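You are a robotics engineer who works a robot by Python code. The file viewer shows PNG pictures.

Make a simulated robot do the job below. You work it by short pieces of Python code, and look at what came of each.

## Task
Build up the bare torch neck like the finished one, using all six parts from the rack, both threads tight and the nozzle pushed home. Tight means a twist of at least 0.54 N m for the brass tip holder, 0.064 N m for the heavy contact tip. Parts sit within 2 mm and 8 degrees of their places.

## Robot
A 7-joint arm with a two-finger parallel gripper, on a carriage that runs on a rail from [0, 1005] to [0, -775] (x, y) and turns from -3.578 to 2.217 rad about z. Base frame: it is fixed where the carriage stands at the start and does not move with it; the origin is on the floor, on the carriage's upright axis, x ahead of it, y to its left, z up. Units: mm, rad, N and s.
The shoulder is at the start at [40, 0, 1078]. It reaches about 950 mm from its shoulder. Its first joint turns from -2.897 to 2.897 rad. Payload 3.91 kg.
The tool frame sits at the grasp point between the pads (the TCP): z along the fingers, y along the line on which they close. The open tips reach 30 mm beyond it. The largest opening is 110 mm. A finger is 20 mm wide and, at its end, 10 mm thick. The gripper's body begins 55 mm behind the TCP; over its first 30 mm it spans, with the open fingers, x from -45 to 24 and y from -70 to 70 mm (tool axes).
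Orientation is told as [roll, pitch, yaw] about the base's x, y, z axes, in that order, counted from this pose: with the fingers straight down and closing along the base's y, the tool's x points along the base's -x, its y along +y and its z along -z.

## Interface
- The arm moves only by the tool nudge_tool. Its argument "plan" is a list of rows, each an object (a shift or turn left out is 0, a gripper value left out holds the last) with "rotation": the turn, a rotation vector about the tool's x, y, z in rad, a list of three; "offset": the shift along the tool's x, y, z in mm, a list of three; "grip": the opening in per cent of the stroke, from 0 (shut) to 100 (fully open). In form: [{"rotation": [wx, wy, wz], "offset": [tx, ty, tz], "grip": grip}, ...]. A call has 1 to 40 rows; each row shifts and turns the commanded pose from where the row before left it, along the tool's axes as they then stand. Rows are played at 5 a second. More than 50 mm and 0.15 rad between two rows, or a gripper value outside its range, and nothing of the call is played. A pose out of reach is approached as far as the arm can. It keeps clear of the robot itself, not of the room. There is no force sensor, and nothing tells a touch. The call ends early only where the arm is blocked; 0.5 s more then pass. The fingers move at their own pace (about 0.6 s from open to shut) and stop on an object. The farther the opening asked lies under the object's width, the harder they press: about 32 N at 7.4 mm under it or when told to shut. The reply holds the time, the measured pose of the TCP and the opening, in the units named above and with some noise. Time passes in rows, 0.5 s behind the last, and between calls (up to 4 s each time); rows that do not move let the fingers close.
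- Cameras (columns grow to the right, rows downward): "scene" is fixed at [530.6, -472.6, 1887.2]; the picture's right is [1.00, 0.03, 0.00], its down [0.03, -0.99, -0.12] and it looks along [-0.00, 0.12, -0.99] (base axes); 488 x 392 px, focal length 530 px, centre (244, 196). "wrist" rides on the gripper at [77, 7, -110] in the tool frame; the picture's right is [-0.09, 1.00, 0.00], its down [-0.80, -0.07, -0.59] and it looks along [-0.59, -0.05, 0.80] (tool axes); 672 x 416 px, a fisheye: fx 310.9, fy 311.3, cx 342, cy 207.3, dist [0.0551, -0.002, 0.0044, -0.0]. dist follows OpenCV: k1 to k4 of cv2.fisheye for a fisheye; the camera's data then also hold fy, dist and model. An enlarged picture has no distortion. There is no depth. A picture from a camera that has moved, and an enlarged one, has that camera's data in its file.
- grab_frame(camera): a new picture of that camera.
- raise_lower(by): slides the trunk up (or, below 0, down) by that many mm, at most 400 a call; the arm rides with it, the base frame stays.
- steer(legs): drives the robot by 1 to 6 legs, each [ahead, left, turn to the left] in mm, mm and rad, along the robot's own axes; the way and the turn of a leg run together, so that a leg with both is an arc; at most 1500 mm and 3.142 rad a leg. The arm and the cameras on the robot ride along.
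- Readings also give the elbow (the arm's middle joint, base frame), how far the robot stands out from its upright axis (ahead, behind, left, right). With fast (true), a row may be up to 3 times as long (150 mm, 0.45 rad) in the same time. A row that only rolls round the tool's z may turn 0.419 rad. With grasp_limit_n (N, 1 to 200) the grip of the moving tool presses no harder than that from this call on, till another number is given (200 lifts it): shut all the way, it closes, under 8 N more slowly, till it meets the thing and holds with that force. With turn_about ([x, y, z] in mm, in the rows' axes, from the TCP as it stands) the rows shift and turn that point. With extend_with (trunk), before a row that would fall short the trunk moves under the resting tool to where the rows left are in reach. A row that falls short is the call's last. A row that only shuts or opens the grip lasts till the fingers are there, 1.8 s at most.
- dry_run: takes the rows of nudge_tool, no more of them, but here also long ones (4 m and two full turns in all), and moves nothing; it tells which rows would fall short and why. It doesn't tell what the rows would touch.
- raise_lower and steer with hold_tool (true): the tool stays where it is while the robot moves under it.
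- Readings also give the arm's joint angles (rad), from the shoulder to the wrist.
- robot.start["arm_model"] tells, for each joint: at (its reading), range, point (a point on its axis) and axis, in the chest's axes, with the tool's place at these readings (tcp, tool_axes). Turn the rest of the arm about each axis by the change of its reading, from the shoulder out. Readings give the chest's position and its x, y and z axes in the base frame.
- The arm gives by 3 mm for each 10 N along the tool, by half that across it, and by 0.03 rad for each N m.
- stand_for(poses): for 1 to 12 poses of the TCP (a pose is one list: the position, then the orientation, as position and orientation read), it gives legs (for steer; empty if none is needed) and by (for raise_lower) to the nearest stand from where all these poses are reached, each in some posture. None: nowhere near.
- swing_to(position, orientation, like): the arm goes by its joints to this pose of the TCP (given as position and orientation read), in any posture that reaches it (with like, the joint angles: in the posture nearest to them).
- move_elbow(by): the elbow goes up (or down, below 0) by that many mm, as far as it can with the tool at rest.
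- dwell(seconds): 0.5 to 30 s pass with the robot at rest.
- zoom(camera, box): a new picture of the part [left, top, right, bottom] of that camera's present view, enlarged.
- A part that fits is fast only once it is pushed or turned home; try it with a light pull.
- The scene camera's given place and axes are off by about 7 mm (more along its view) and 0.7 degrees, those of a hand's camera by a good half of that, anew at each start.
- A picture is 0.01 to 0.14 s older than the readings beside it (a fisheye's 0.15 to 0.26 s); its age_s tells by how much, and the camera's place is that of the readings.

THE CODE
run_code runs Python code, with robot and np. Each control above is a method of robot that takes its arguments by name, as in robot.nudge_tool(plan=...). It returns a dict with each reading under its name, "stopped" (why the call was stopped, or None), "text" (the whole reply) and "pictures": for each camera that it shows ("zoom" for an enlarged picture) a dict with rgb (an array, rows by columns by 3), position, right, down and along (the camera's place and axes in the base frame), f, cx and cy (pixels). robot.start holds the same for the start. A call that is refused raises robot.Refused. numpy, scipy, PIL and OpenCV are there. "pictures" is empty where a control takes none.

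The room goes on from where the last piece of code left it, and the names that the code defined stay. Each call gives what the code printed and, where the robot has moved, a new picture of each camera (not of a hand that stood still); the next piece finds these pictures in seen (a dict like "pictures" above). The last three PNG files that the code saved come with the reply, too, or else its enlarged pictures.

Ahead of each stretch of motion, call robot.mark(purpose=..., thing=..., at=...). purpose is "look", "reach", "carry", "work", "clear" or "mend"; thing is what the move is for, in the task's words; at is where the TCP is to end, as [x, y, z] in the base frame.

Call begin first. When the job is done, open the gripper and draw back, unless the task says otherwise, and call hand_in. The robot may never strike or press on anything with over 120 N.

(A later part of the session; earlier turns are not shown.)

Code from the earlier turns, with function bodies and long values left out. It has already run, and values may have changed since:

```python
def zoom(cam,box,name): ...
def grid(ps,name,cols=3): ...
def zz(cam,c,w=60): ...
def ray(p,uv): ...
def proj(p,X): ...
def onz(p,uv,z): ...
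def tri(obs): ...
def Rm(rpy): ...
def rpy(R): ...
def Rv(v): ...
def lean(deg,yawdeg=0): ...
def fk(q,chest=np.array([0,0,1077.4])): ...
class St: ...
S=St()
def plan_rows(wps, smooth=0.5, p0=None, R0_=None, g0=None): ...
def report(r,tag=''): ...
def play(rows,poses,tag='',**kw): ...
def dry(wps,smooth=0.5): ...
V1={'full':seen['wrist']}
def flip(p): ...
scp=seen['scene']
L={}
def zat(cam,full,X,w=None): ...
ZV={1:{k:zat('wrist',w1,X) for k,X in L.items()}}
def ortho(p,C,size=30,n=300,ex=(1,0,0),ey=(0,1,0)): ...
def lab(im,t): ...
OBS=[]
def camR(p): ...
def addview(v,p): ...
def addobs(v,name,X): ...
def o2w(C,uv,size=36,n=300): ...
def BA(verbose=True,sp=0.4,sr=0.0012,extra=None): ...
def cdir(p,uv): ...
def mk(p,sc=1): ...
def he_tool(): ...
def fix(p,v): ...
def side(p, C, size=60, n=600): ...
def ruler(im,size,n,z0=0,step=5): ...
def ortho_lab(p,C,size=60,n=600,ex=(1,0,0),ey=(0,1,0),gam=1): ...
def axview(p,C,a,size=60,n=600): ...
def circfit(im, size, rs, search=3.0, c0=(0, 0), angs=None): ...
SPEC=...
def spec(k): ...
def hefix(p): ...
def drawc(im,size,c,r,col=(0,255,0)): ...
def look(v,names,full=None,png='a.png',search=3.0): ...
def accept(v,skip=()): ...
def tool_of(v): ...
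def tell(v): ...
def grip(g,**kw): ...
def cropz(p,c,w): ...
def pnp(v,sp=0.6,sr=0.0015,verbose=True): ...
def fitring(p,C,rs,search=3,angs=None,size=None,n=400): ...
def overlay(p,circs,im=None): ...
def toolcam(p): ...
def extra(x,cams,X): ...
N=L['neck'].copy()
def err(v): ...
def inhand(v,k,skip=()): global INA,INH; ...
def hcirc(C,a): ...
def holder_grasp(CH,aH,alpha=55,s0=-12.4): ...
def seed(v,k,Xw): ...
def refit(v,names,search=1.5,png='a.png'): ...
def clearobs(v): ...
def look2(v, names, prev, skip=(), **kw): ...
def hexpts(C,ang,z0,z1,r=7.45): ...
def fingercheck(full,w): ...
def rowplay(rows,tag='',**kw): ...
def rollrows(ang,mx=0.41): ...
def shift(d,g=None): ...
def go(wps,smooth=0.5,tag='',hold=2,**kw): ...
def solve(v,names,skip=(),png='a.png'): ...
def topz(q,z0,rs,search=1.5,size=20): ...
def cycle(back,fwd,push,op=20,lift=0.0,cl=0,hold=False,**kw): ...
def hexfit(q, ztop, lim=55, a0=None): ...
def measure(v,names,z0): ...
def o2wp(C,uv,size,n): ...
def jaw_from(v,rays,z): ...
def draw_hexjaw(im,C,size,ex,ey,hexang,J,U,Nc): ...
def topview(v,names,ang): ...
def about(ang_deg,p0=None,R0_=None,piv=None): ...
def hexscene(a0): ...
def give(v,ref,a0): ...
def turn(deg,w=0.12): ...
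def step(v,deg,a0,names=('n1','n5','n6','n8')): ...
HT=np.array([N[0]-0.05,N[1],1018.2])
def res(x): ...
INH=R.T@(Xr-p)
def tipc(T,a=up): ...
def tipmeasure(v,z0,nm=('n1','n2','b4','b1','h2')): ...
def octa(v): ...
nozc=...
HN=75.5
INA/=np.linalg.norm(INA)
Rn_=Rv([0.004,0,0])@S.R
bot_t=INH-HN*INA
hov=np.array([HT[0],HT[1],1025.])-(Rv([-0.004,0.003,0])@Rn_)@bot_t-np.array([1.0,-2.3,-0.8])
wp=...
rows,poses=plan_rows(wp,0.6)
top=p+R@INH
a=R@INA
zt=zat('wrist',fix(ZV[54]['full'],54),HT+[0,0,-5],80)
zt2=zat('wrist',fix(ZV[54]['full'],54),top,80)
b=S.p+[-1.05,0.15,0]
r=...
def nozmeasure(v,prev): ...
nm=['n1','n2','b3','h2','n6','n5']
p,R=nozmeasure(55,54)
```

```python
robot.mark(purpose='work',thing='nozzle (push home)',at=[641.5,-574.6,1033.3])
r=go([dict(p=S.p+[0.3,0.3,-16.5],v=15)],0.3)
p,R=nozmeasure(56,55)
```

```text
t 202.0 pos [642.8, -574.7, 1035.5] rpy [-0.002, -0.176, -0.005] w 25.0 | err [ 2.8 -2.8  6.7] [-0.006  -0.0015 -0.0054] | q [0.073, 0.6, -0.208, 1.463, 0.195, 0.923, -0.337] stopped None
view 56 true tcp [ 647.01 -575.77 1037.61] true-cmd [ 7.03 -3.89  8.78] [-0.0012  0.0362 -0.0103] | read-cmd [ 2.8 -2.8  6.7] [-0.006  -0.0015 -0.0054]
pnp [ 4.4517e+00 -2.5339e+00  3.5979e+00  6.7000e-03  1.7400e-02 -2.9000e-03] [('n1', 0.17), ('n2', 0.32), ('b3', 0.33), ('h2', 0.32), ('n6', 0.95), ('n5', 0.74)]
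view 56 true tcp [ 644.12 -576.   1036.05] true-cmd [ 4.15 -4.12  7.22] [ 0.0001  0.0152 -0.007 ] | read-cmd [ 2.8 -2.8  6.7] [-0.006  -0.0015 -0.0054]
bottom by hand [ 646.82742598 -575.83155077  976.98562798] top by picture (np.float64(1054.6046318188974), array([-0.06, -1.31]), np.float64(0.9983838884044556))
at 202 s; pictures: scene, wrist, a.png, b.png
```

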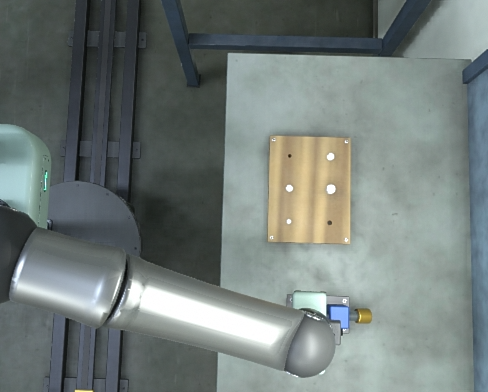

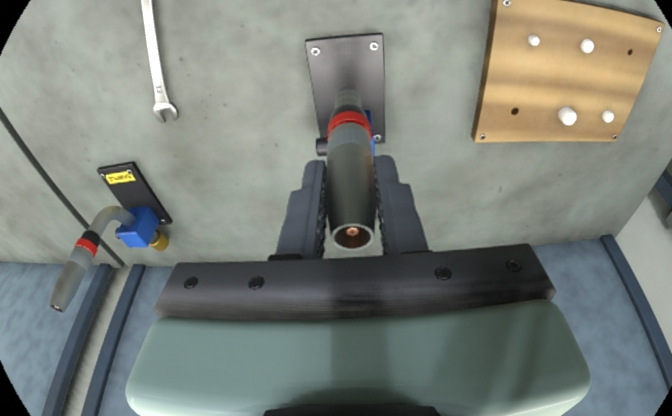

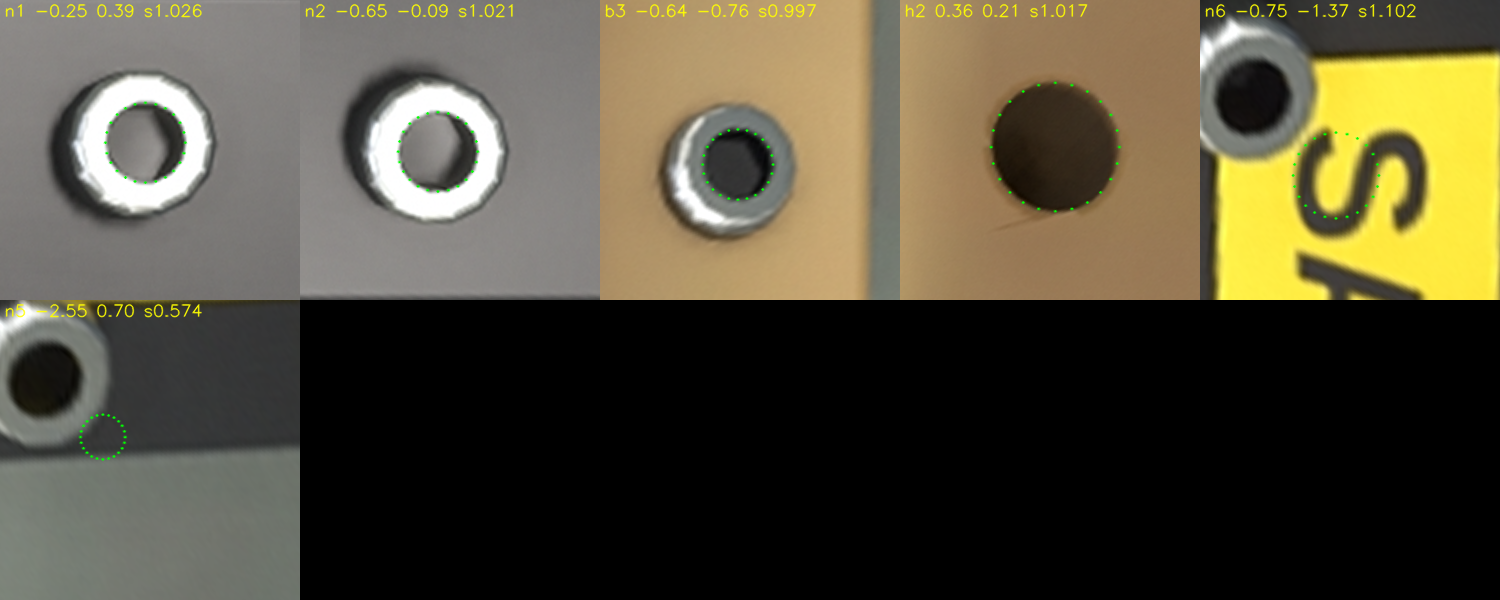

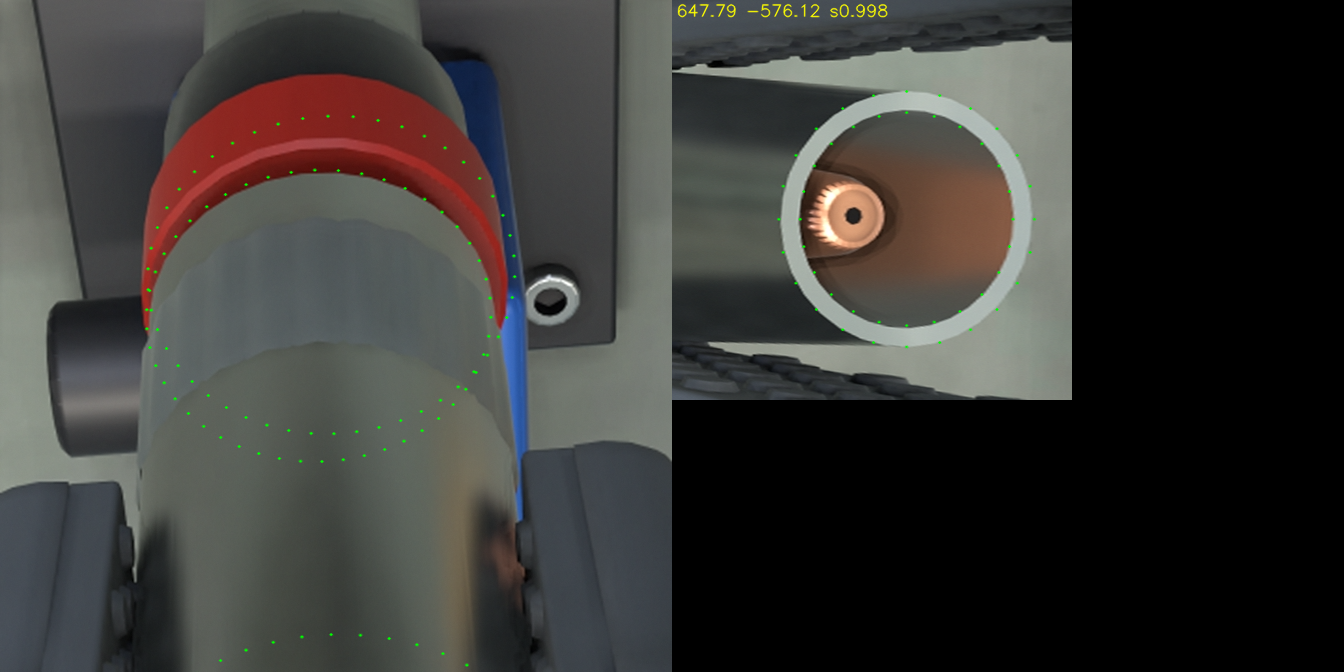

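```python
OBS[:]=[o for o in OBS if not(o[0]==56 and o[1] in('n5','n6'))]
pnp(56,sp=2,sr=0.003); refit(56,nm+['b4'],search=1.5); clearobs(56); accept(56); p,R=pnp(56,sp=2,sr=0.003)
top=p+R@INH; a=R@INA; f=fix(ZV[56]['full'],56)
zt2=fix(zat('wrist',f,top,80),56); o=topz(zt2,top[2],SPEC['nozzle'],size=30,search=3); print('bottom by hand',top-a*HN,'top by picture',o[:3])
o2=topz(zt2,1048.8,SPEC['tip'],size=10,search=2); print('tip',o2[:3])
SN=N+(L['n6']-L['n1']); print('sample axis',SN)
zs=fix(zat('wrist',f,[SN[0],SN[1],1005],70),56)
grid([side(zs,np.array([SN[0],SN[1],1005]),110,770),side(fix(zat('wrist',f,[N[0],N[1],1005],130),56),np.array([N[0],N[1],1005]),110,770)],'b.png',2)
zs2=fix(zat('wrist',f,[SN[0],SN[1],1049],40),56)
Xs=tri([(zs2,proj(zs2,fitring(zs2,[SN[0],SN[1],1050],SPEC['nozzle'],4,size=36)[0])),(fix(V1['fin'],1),(671-433,671-180))]); print('sample nozzle top',Xs)
```

```text
pnp [-1.3320e-01 -1.0303e+00  1.4088e+00  2.0000e-04 -5.0000e-04 -3.0000e-04] [('n1', 0.01), ('n2', 0.0), ('b3', 0.0), ('h2', 0.01)]
view 56 true tcp [ 641.37 -574.89 1035.78] true-cmd [ 1.4  -3.01  6.95] [-0.0064 -0.0027 -0.0045] | read-cmd [ 2.8 -2.8  6.7] [-0.006  -0.0015 -0.0054]
pnp [-2.6270e-01 -1.0634e+00  1.2939e+00  3.0000e-04 -1.0000e-03 -2.0000e-04] [('n1', 0.0), ('n2', 0.01), ('b3', 0.01), ('h2', 0.02), ('n6', 0.04), ('n5', 0.03), ('b4', 0.01)]
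view 56 true tcp [ 641.3  -574.9  1035.73] true-cmd [ 1.33 -3.02  6.9 ] [-0.0063 -0.0033 -0.0044] | read-cmd [ 2.8 -2.8  6.7] [-0.006  -0.0015 -0.0054]
bottom by hand [ 645.09387235 -575.10737798  976.71820849] top by picture (np.float64(1051.8229235361375), array([-0.01, -0.25]), np.float64(1.0098748840941547))
tip (np.float64(1048.5463801343783), array([-0.01, -0.21]), np.float64(0.9885065113178599))
sample axis [ 755.0374641  -895.11805614  989.97850768]
sample nozzle top (array([ 749.84893962, -888.53576424, 1051.41615322]), [0.53, 0.53])
at 202 s; pictures: a.png, b.png
```

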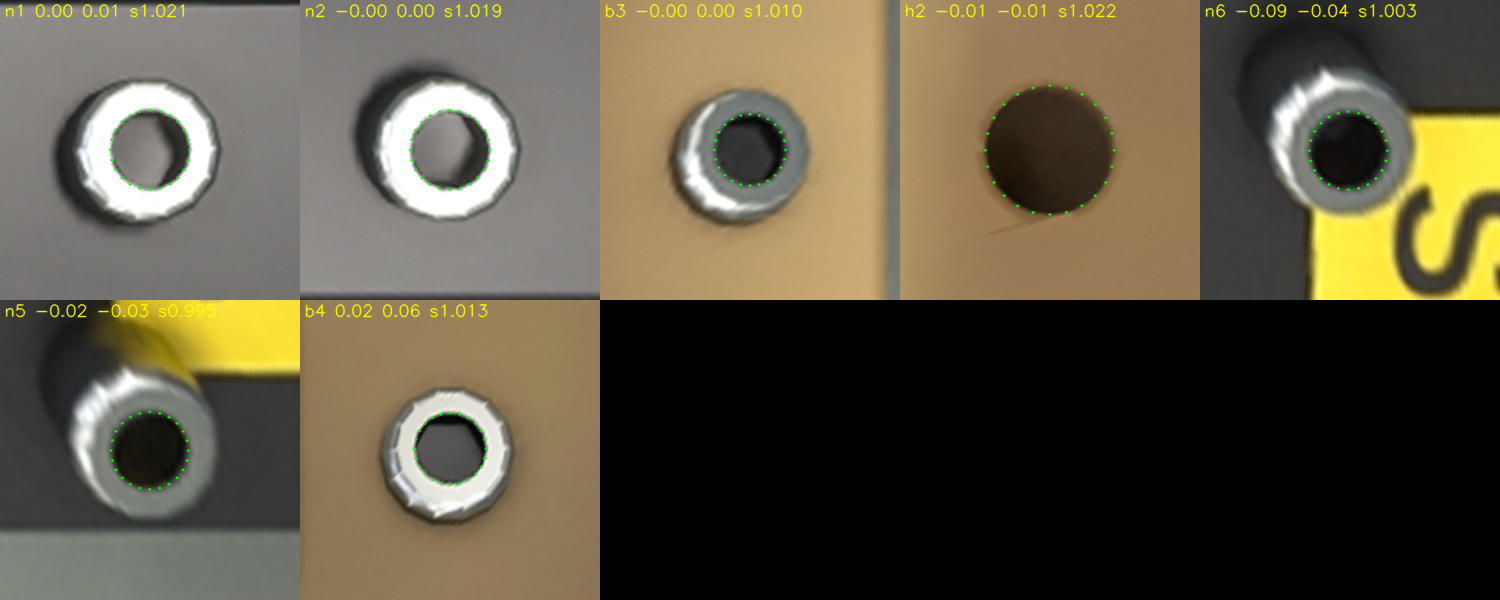

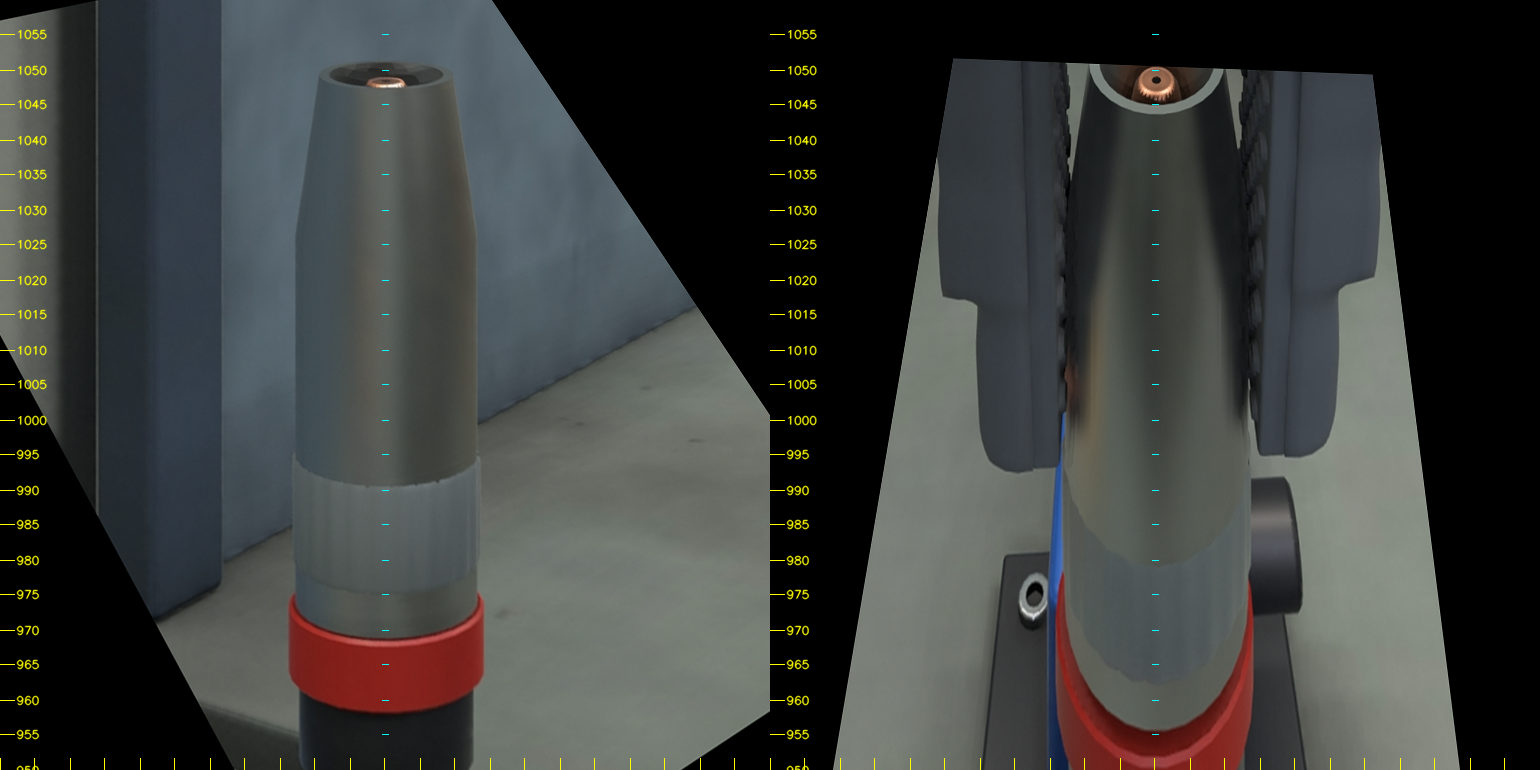

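```python
def nozmeasure(v,prev):
    look(v,['n1','n2','b3','h2','b4'],search=4.5); accept(v); pnp(v,sp=2,sr=0.003,verbose=False)
    refit(v,nm+['b4'],search=1.0); clearobs(v); accept(v); p,R=pnp(v,sp=2,sr=0.003)
    top=p+R@INH; a=R@INA; f=fix(ZV[v]['full'],v)
    zt2=fix(zat('wrist',f,[N[0],N[1],1050],80),v); o=topz(zt2,1050,SPEC['nozzle'],size=30,search=3); o2=topz(zt2,1048.8,SPEC['tip'],size=10,search=2)
    print('bottom by hand',top-a*HN,'nozzle top',o[:3],'tip top',o2[:3],'recess',o[0]-o2[0])
    grid([zat('wrist',f,N+[0,0,-12],70),o[3]],'b.png',2); return p,R
r=go([dict(p=S.p+[0,0.3,-6],v=10)],0.3)
p,R=nozmeasure(57,56)
```

```text
t 203.5 pos [643.0, -574.2, 1034.1] rpy [-0.004, -0.18, -0.005] w 25.0 | err [ 3.  -2.6 11.3] [-0.008  -0.0054 -0.0057] | q [0.075, 0.604, -0.208, 1.466, 0.195, 0.916, -0.337] stopped None
view 57 true tcp [ 641.27 -574.84 1032.81] true-cmd [ 1.3  -3.26  9.98] [-0.0069 -0.0042 -0.0049] | read-cmd [ 3.  -2.6 11.3] [-0.008  -0.0054 -0.0057]
pnp [-1.0622e+00  9.9700e-02 -3.9470e-01  1.0000e-03 -1.0000e-04 -1.2000e-03] [('n1', 0.01), ('n2', 0.01), ('b3', 0.0), ('h2', 0.02), ('n6', 0.04), ('n5', 0.04), ('b4', 0.01)]
view 57 true tcp [ 641.27 -574.84 1032.82] true-cmd [ 1.3  -3.26  9.98] [-0.0069 -0.0042 -0.0049] | read-cmd [ 3.  -2.6 11.3] [-0.008  -0.0054 -0.0057]
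bottom by hand [ 645.1182886  -575.07753752  973.81061598] nozzle top (np.float64(1048.8985490500995), array([-0.01, -0.16]), np.float64(1.002259813187286)) tip top (np.float64(1048.5573996139124), array([-0.01, -0.21]), np.float64(0.993228444850561)) recess 0.3411494361871519
at 204 s; pictures: scene, wrist, a.png, b.png
```

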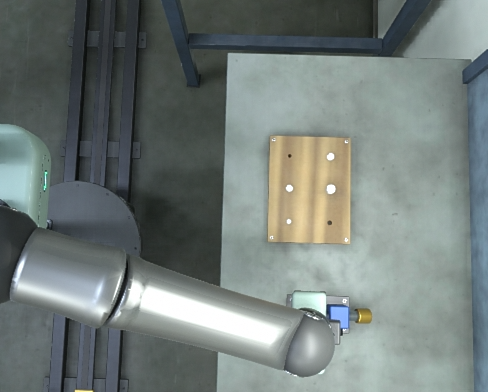

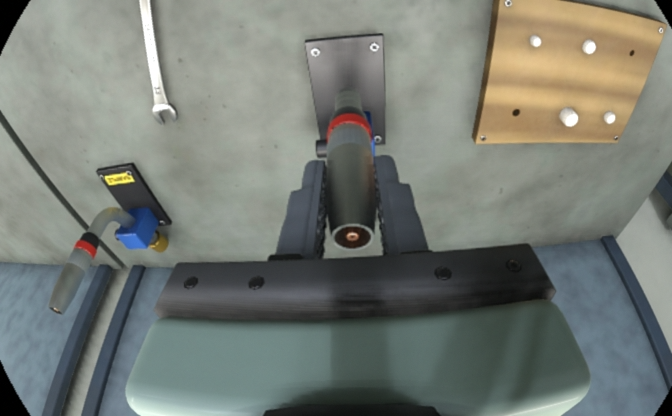

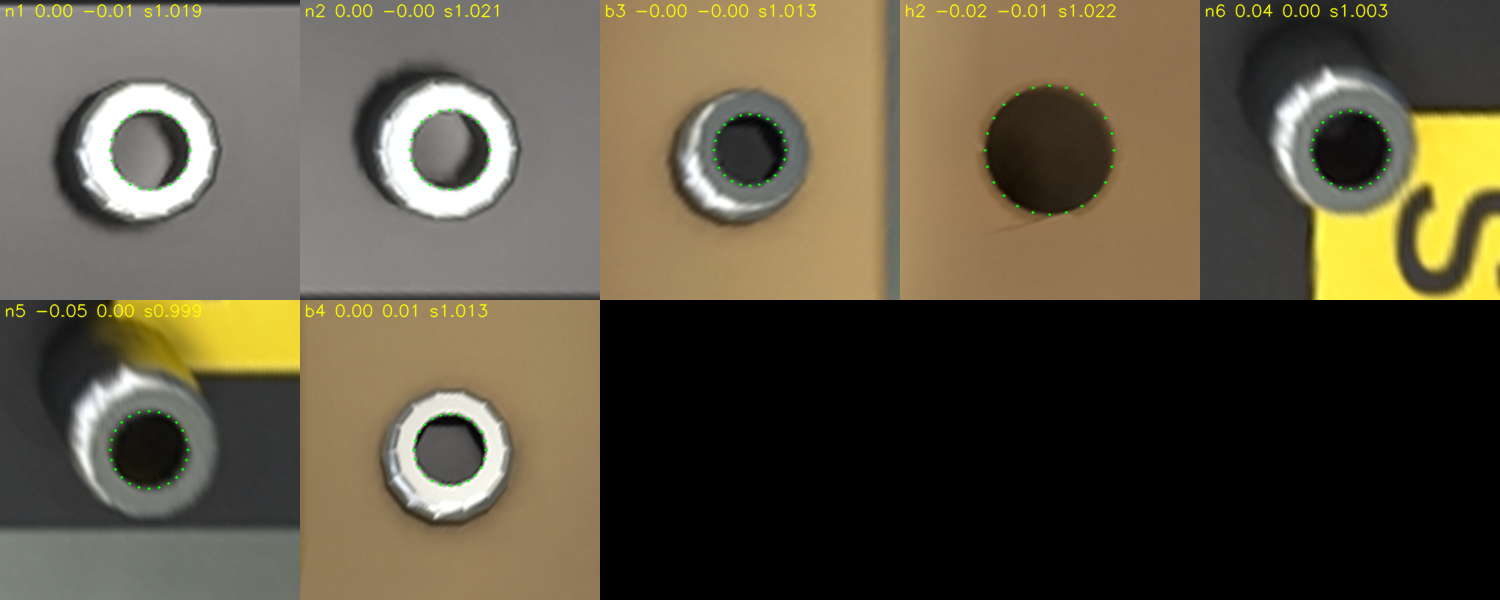

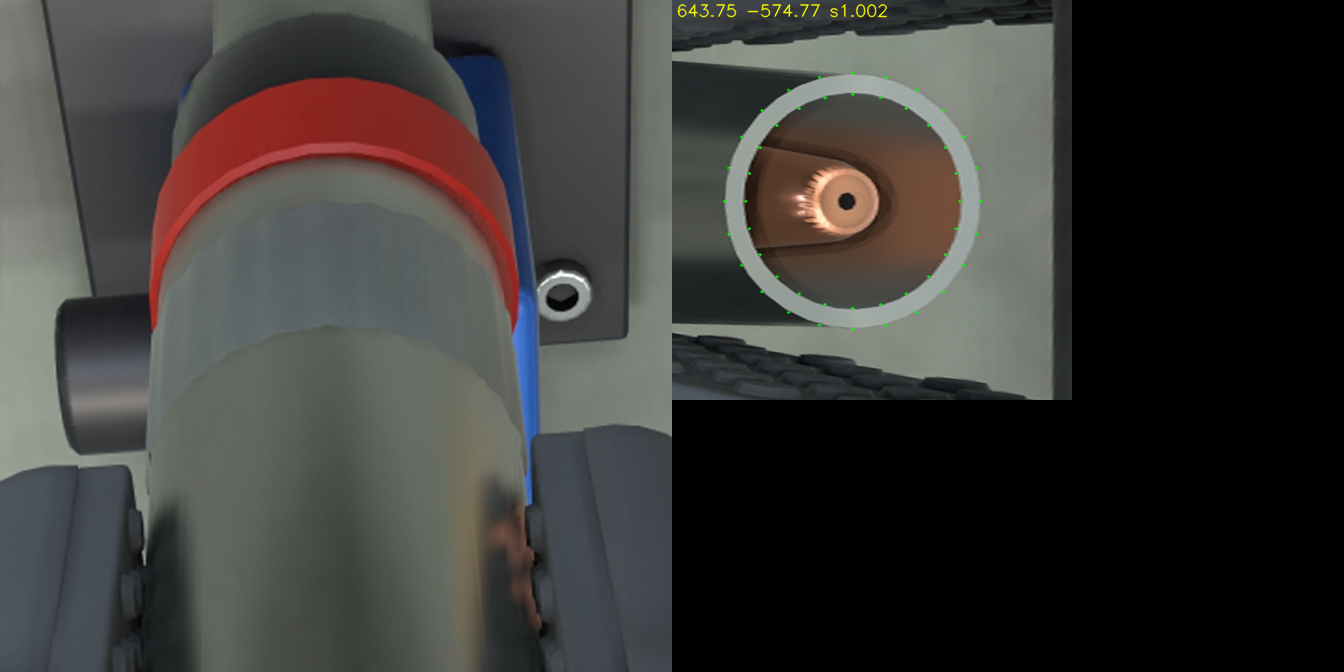

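```python
r=go([dict(p=S.p+[0,0,12.3],v=20)],0.3)
p,R=nozmeasure(58,57)
```

```text
t 205.0 pos [643.4, -574.3, 1034.2] rpy [-0.003, -0.173, -0.006] w 25.0 | err [ 3.4 -2.7 -0.9] [-0.007   0.0016 -0.0065] | q [0.073, 0.602, -0.208, 1.463, 0.192, 0.925, -0.335] stopped None
view 58 true tcp [ 641.66 -574.81 1032.89] true-cmd [ 1.69 -3.23 -2.24] [-0.0067  0.0031 -0.0049] | read-cmd [ 3.4 -2.7 -0.9] [-0.007   0.0016 -0.0065]
pnp [-8.6390e-01 -1.6490e-01 -1.3501e+00 -6.0000e-04 -1.0000e-04  2.2000e-03] [('n1', 0.01), ('n2', 0.01), ('b3', 0.02), ('h2', 0.02), ('n6', 0.07), ('n5', 0.05), ('b4', 0.01)]
view 58 true tcp [ 641.68 -574.84 1032.87] true-cmd [ 1.71 -3.26 -2.27] [-0.0065  0.0031 -0.0048] | read-cmd [ 3.4 -2.7 -0.9] [-0.007   0.0016 -0.0065]
bottom by hand [ 645.09904174 -575.05565393  973.83368182] nozzle top (np.float64(1049.327284512399), array([-0.01, -0.13]), np.float64(0.9982616831496691)) tip top (np.float64(1048.559824336204), array([-0.01, -0.19]), np.float64(0.9900324526302602)) recess 0.7674601761950726
at 205 s; pictures: scene, wrist, a.png, b.png
```

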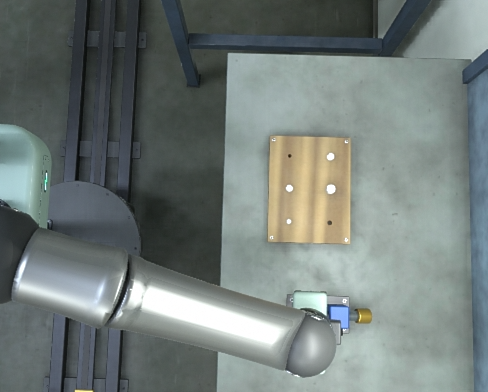

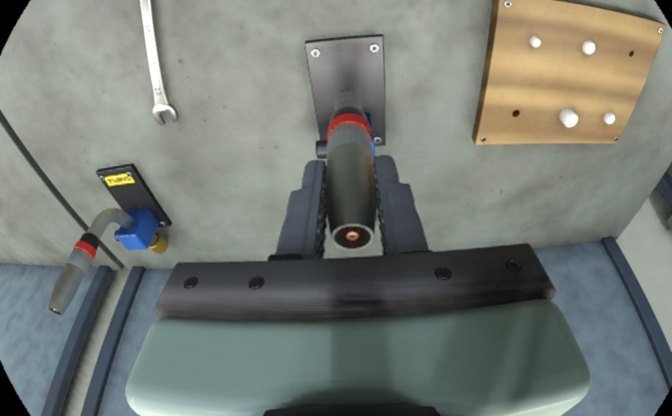

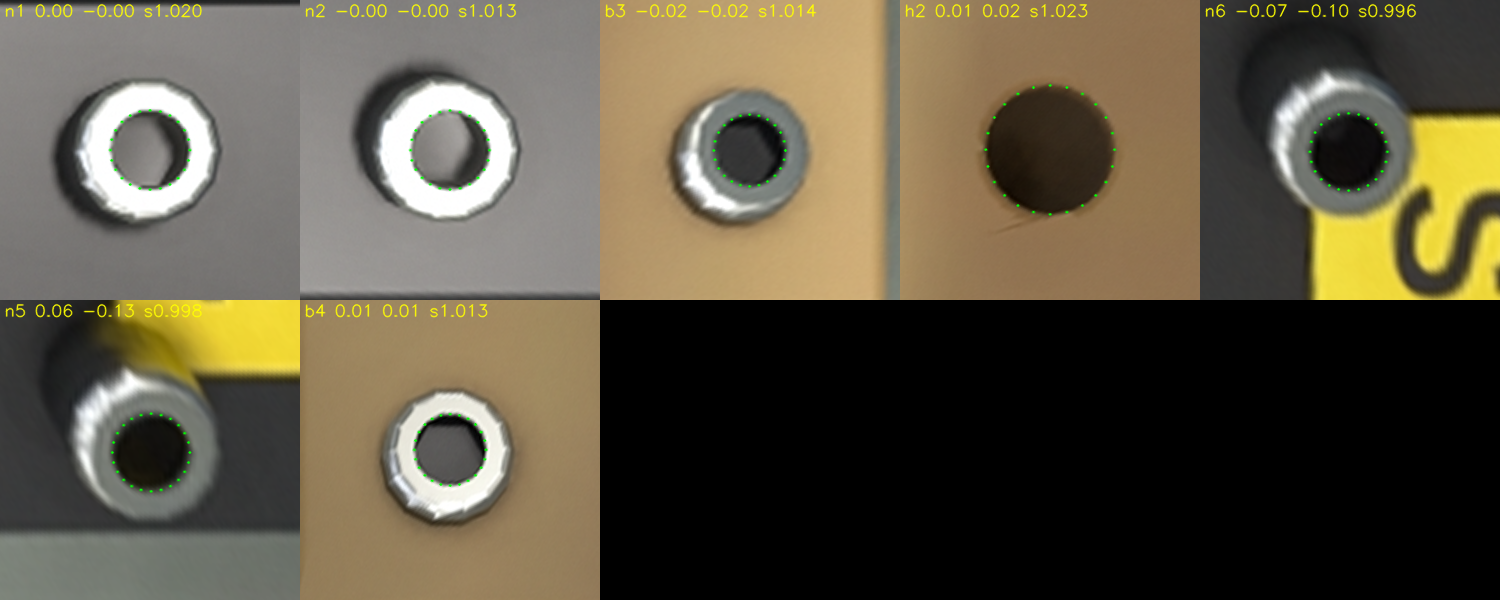

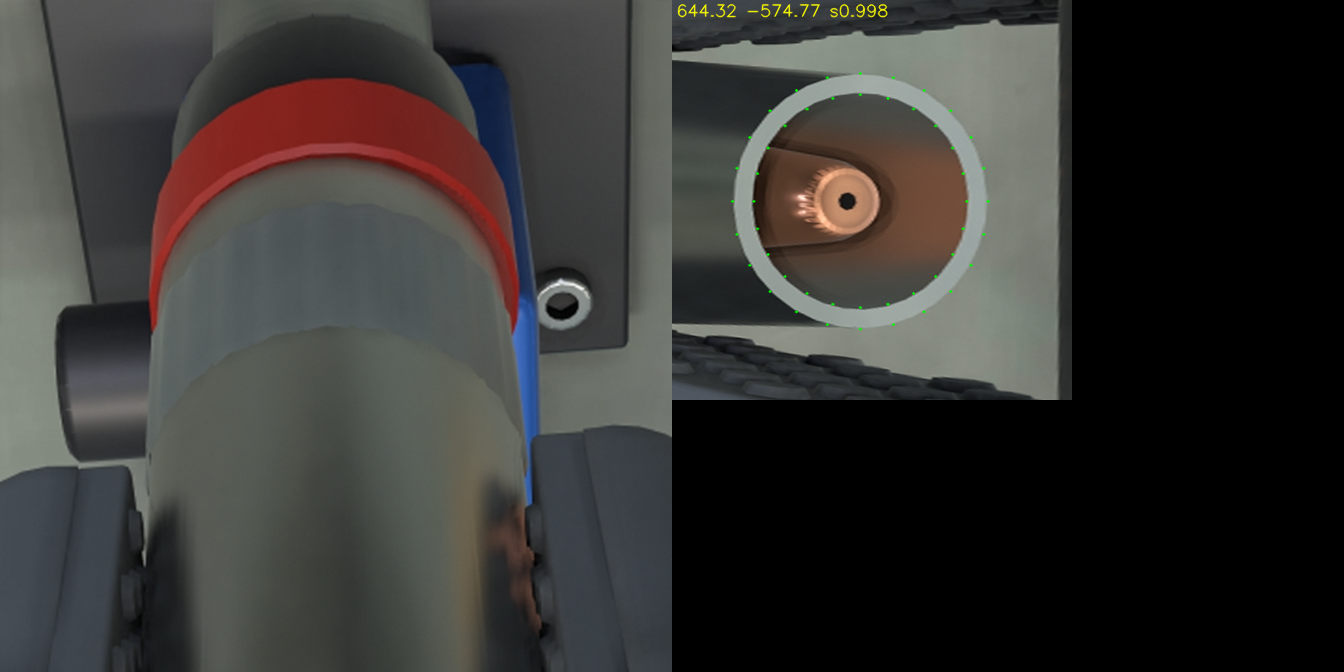

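```python
robot.mark(purpose='clear',thing='nozzle',at=[540.0,-572.0,1130.0])
grip(45)
r=go([dict(p=S.p+[-6,0,60],v=120,g=70),dict(p=[540,-572,1130],R=lean(15),g=100,v=170)],0.6)
look(59,['n1','n2','n3','b4','b3','n6'],search=4)
accept(59); pnp(59,sp=2,sr=0.003,verbose=False); f=fix(ZV[59]['full'],59)
A=np.array([N[0],N[1],1000.]); B=np.array([SN[0],SN[1],1000.])
grid([side(fix(zat('wrist',f,A,130),59),A,120,720),side(fix(zat('wrist',f,B,80),59),B,120,720)],'b.png',2)
zS=fix(zat('scene',fix(scp,'S'),[N[0],N[1],1030],40),'S'); grid([zS],'c.png',1)
```

```text
grip t 205.6 pos [642.7, -573.6, 1036.5] rpy [-0.003, -0.173, -0.006] w 49.7 | err [ 2.7 -2.   1.4] [-0.007   0.0016 -0.0065] | q [0.072, 0.6, -0.208, 1.461, 0.192, 0.929, -0.332] stopped None
 t 208.0 pos [542.3, -573.6, 1129.9] rpy [-0.003, -0.262, -0.002] w 109.8 | err [ 2.3 -1.6 -0.1] [-0.0029 -0.0002 -0.0028] | q [0.072, 0.227, -0.227, 1.765, 0.154, 0.908, -0.361] stopped None
view 59 true tcp [ 540.95 -573.75 1129.98] true-cmd [ 0.95 -1.75 -0.02] [-0.0024  0.0001 -0.004 ] | read-cmd [ 2.3 -1.6 -0.1] [-0.0029 -0.0002 -0.0028]
at 208 s; pictures: scene, wrist, a.png, b.png, c.png
```

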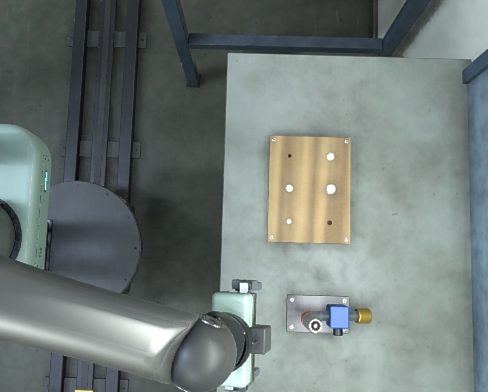

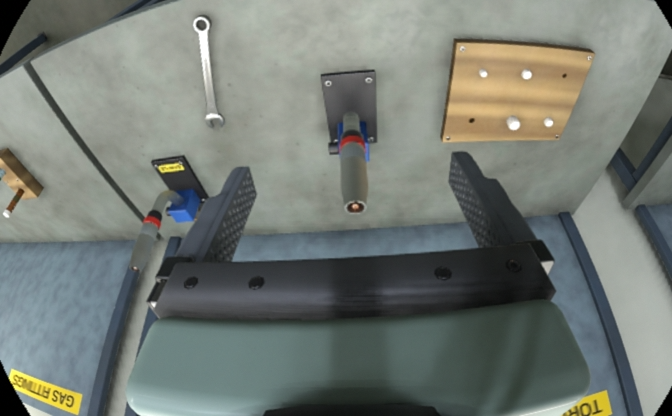

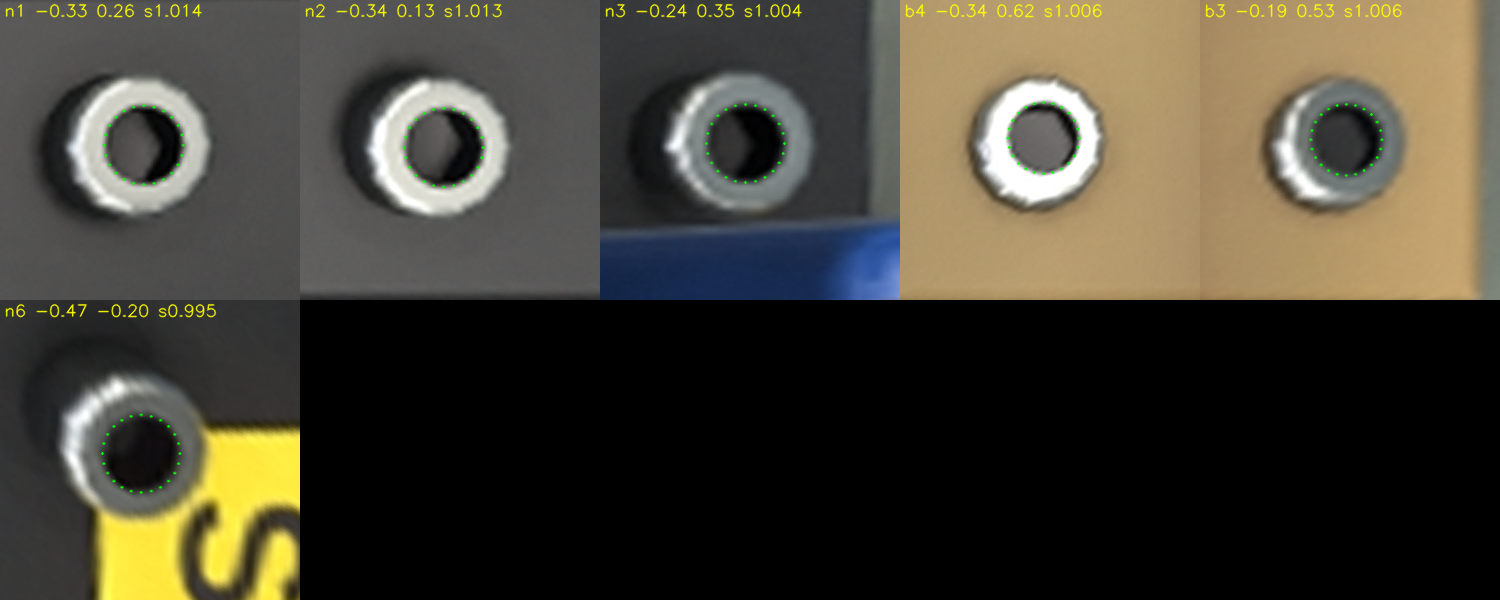

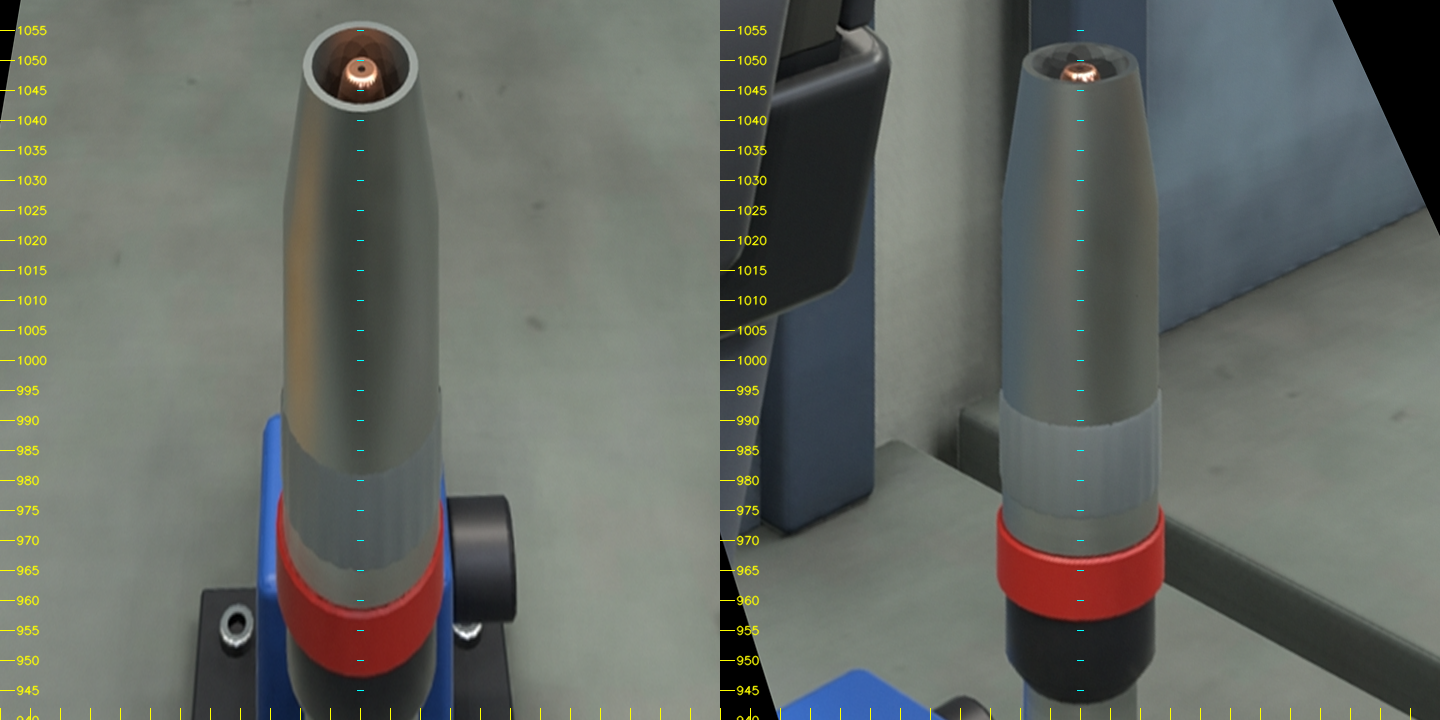

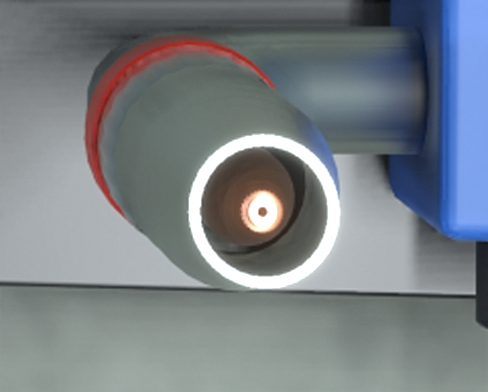

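Request:
hand_in()

```text
Handed in.
```

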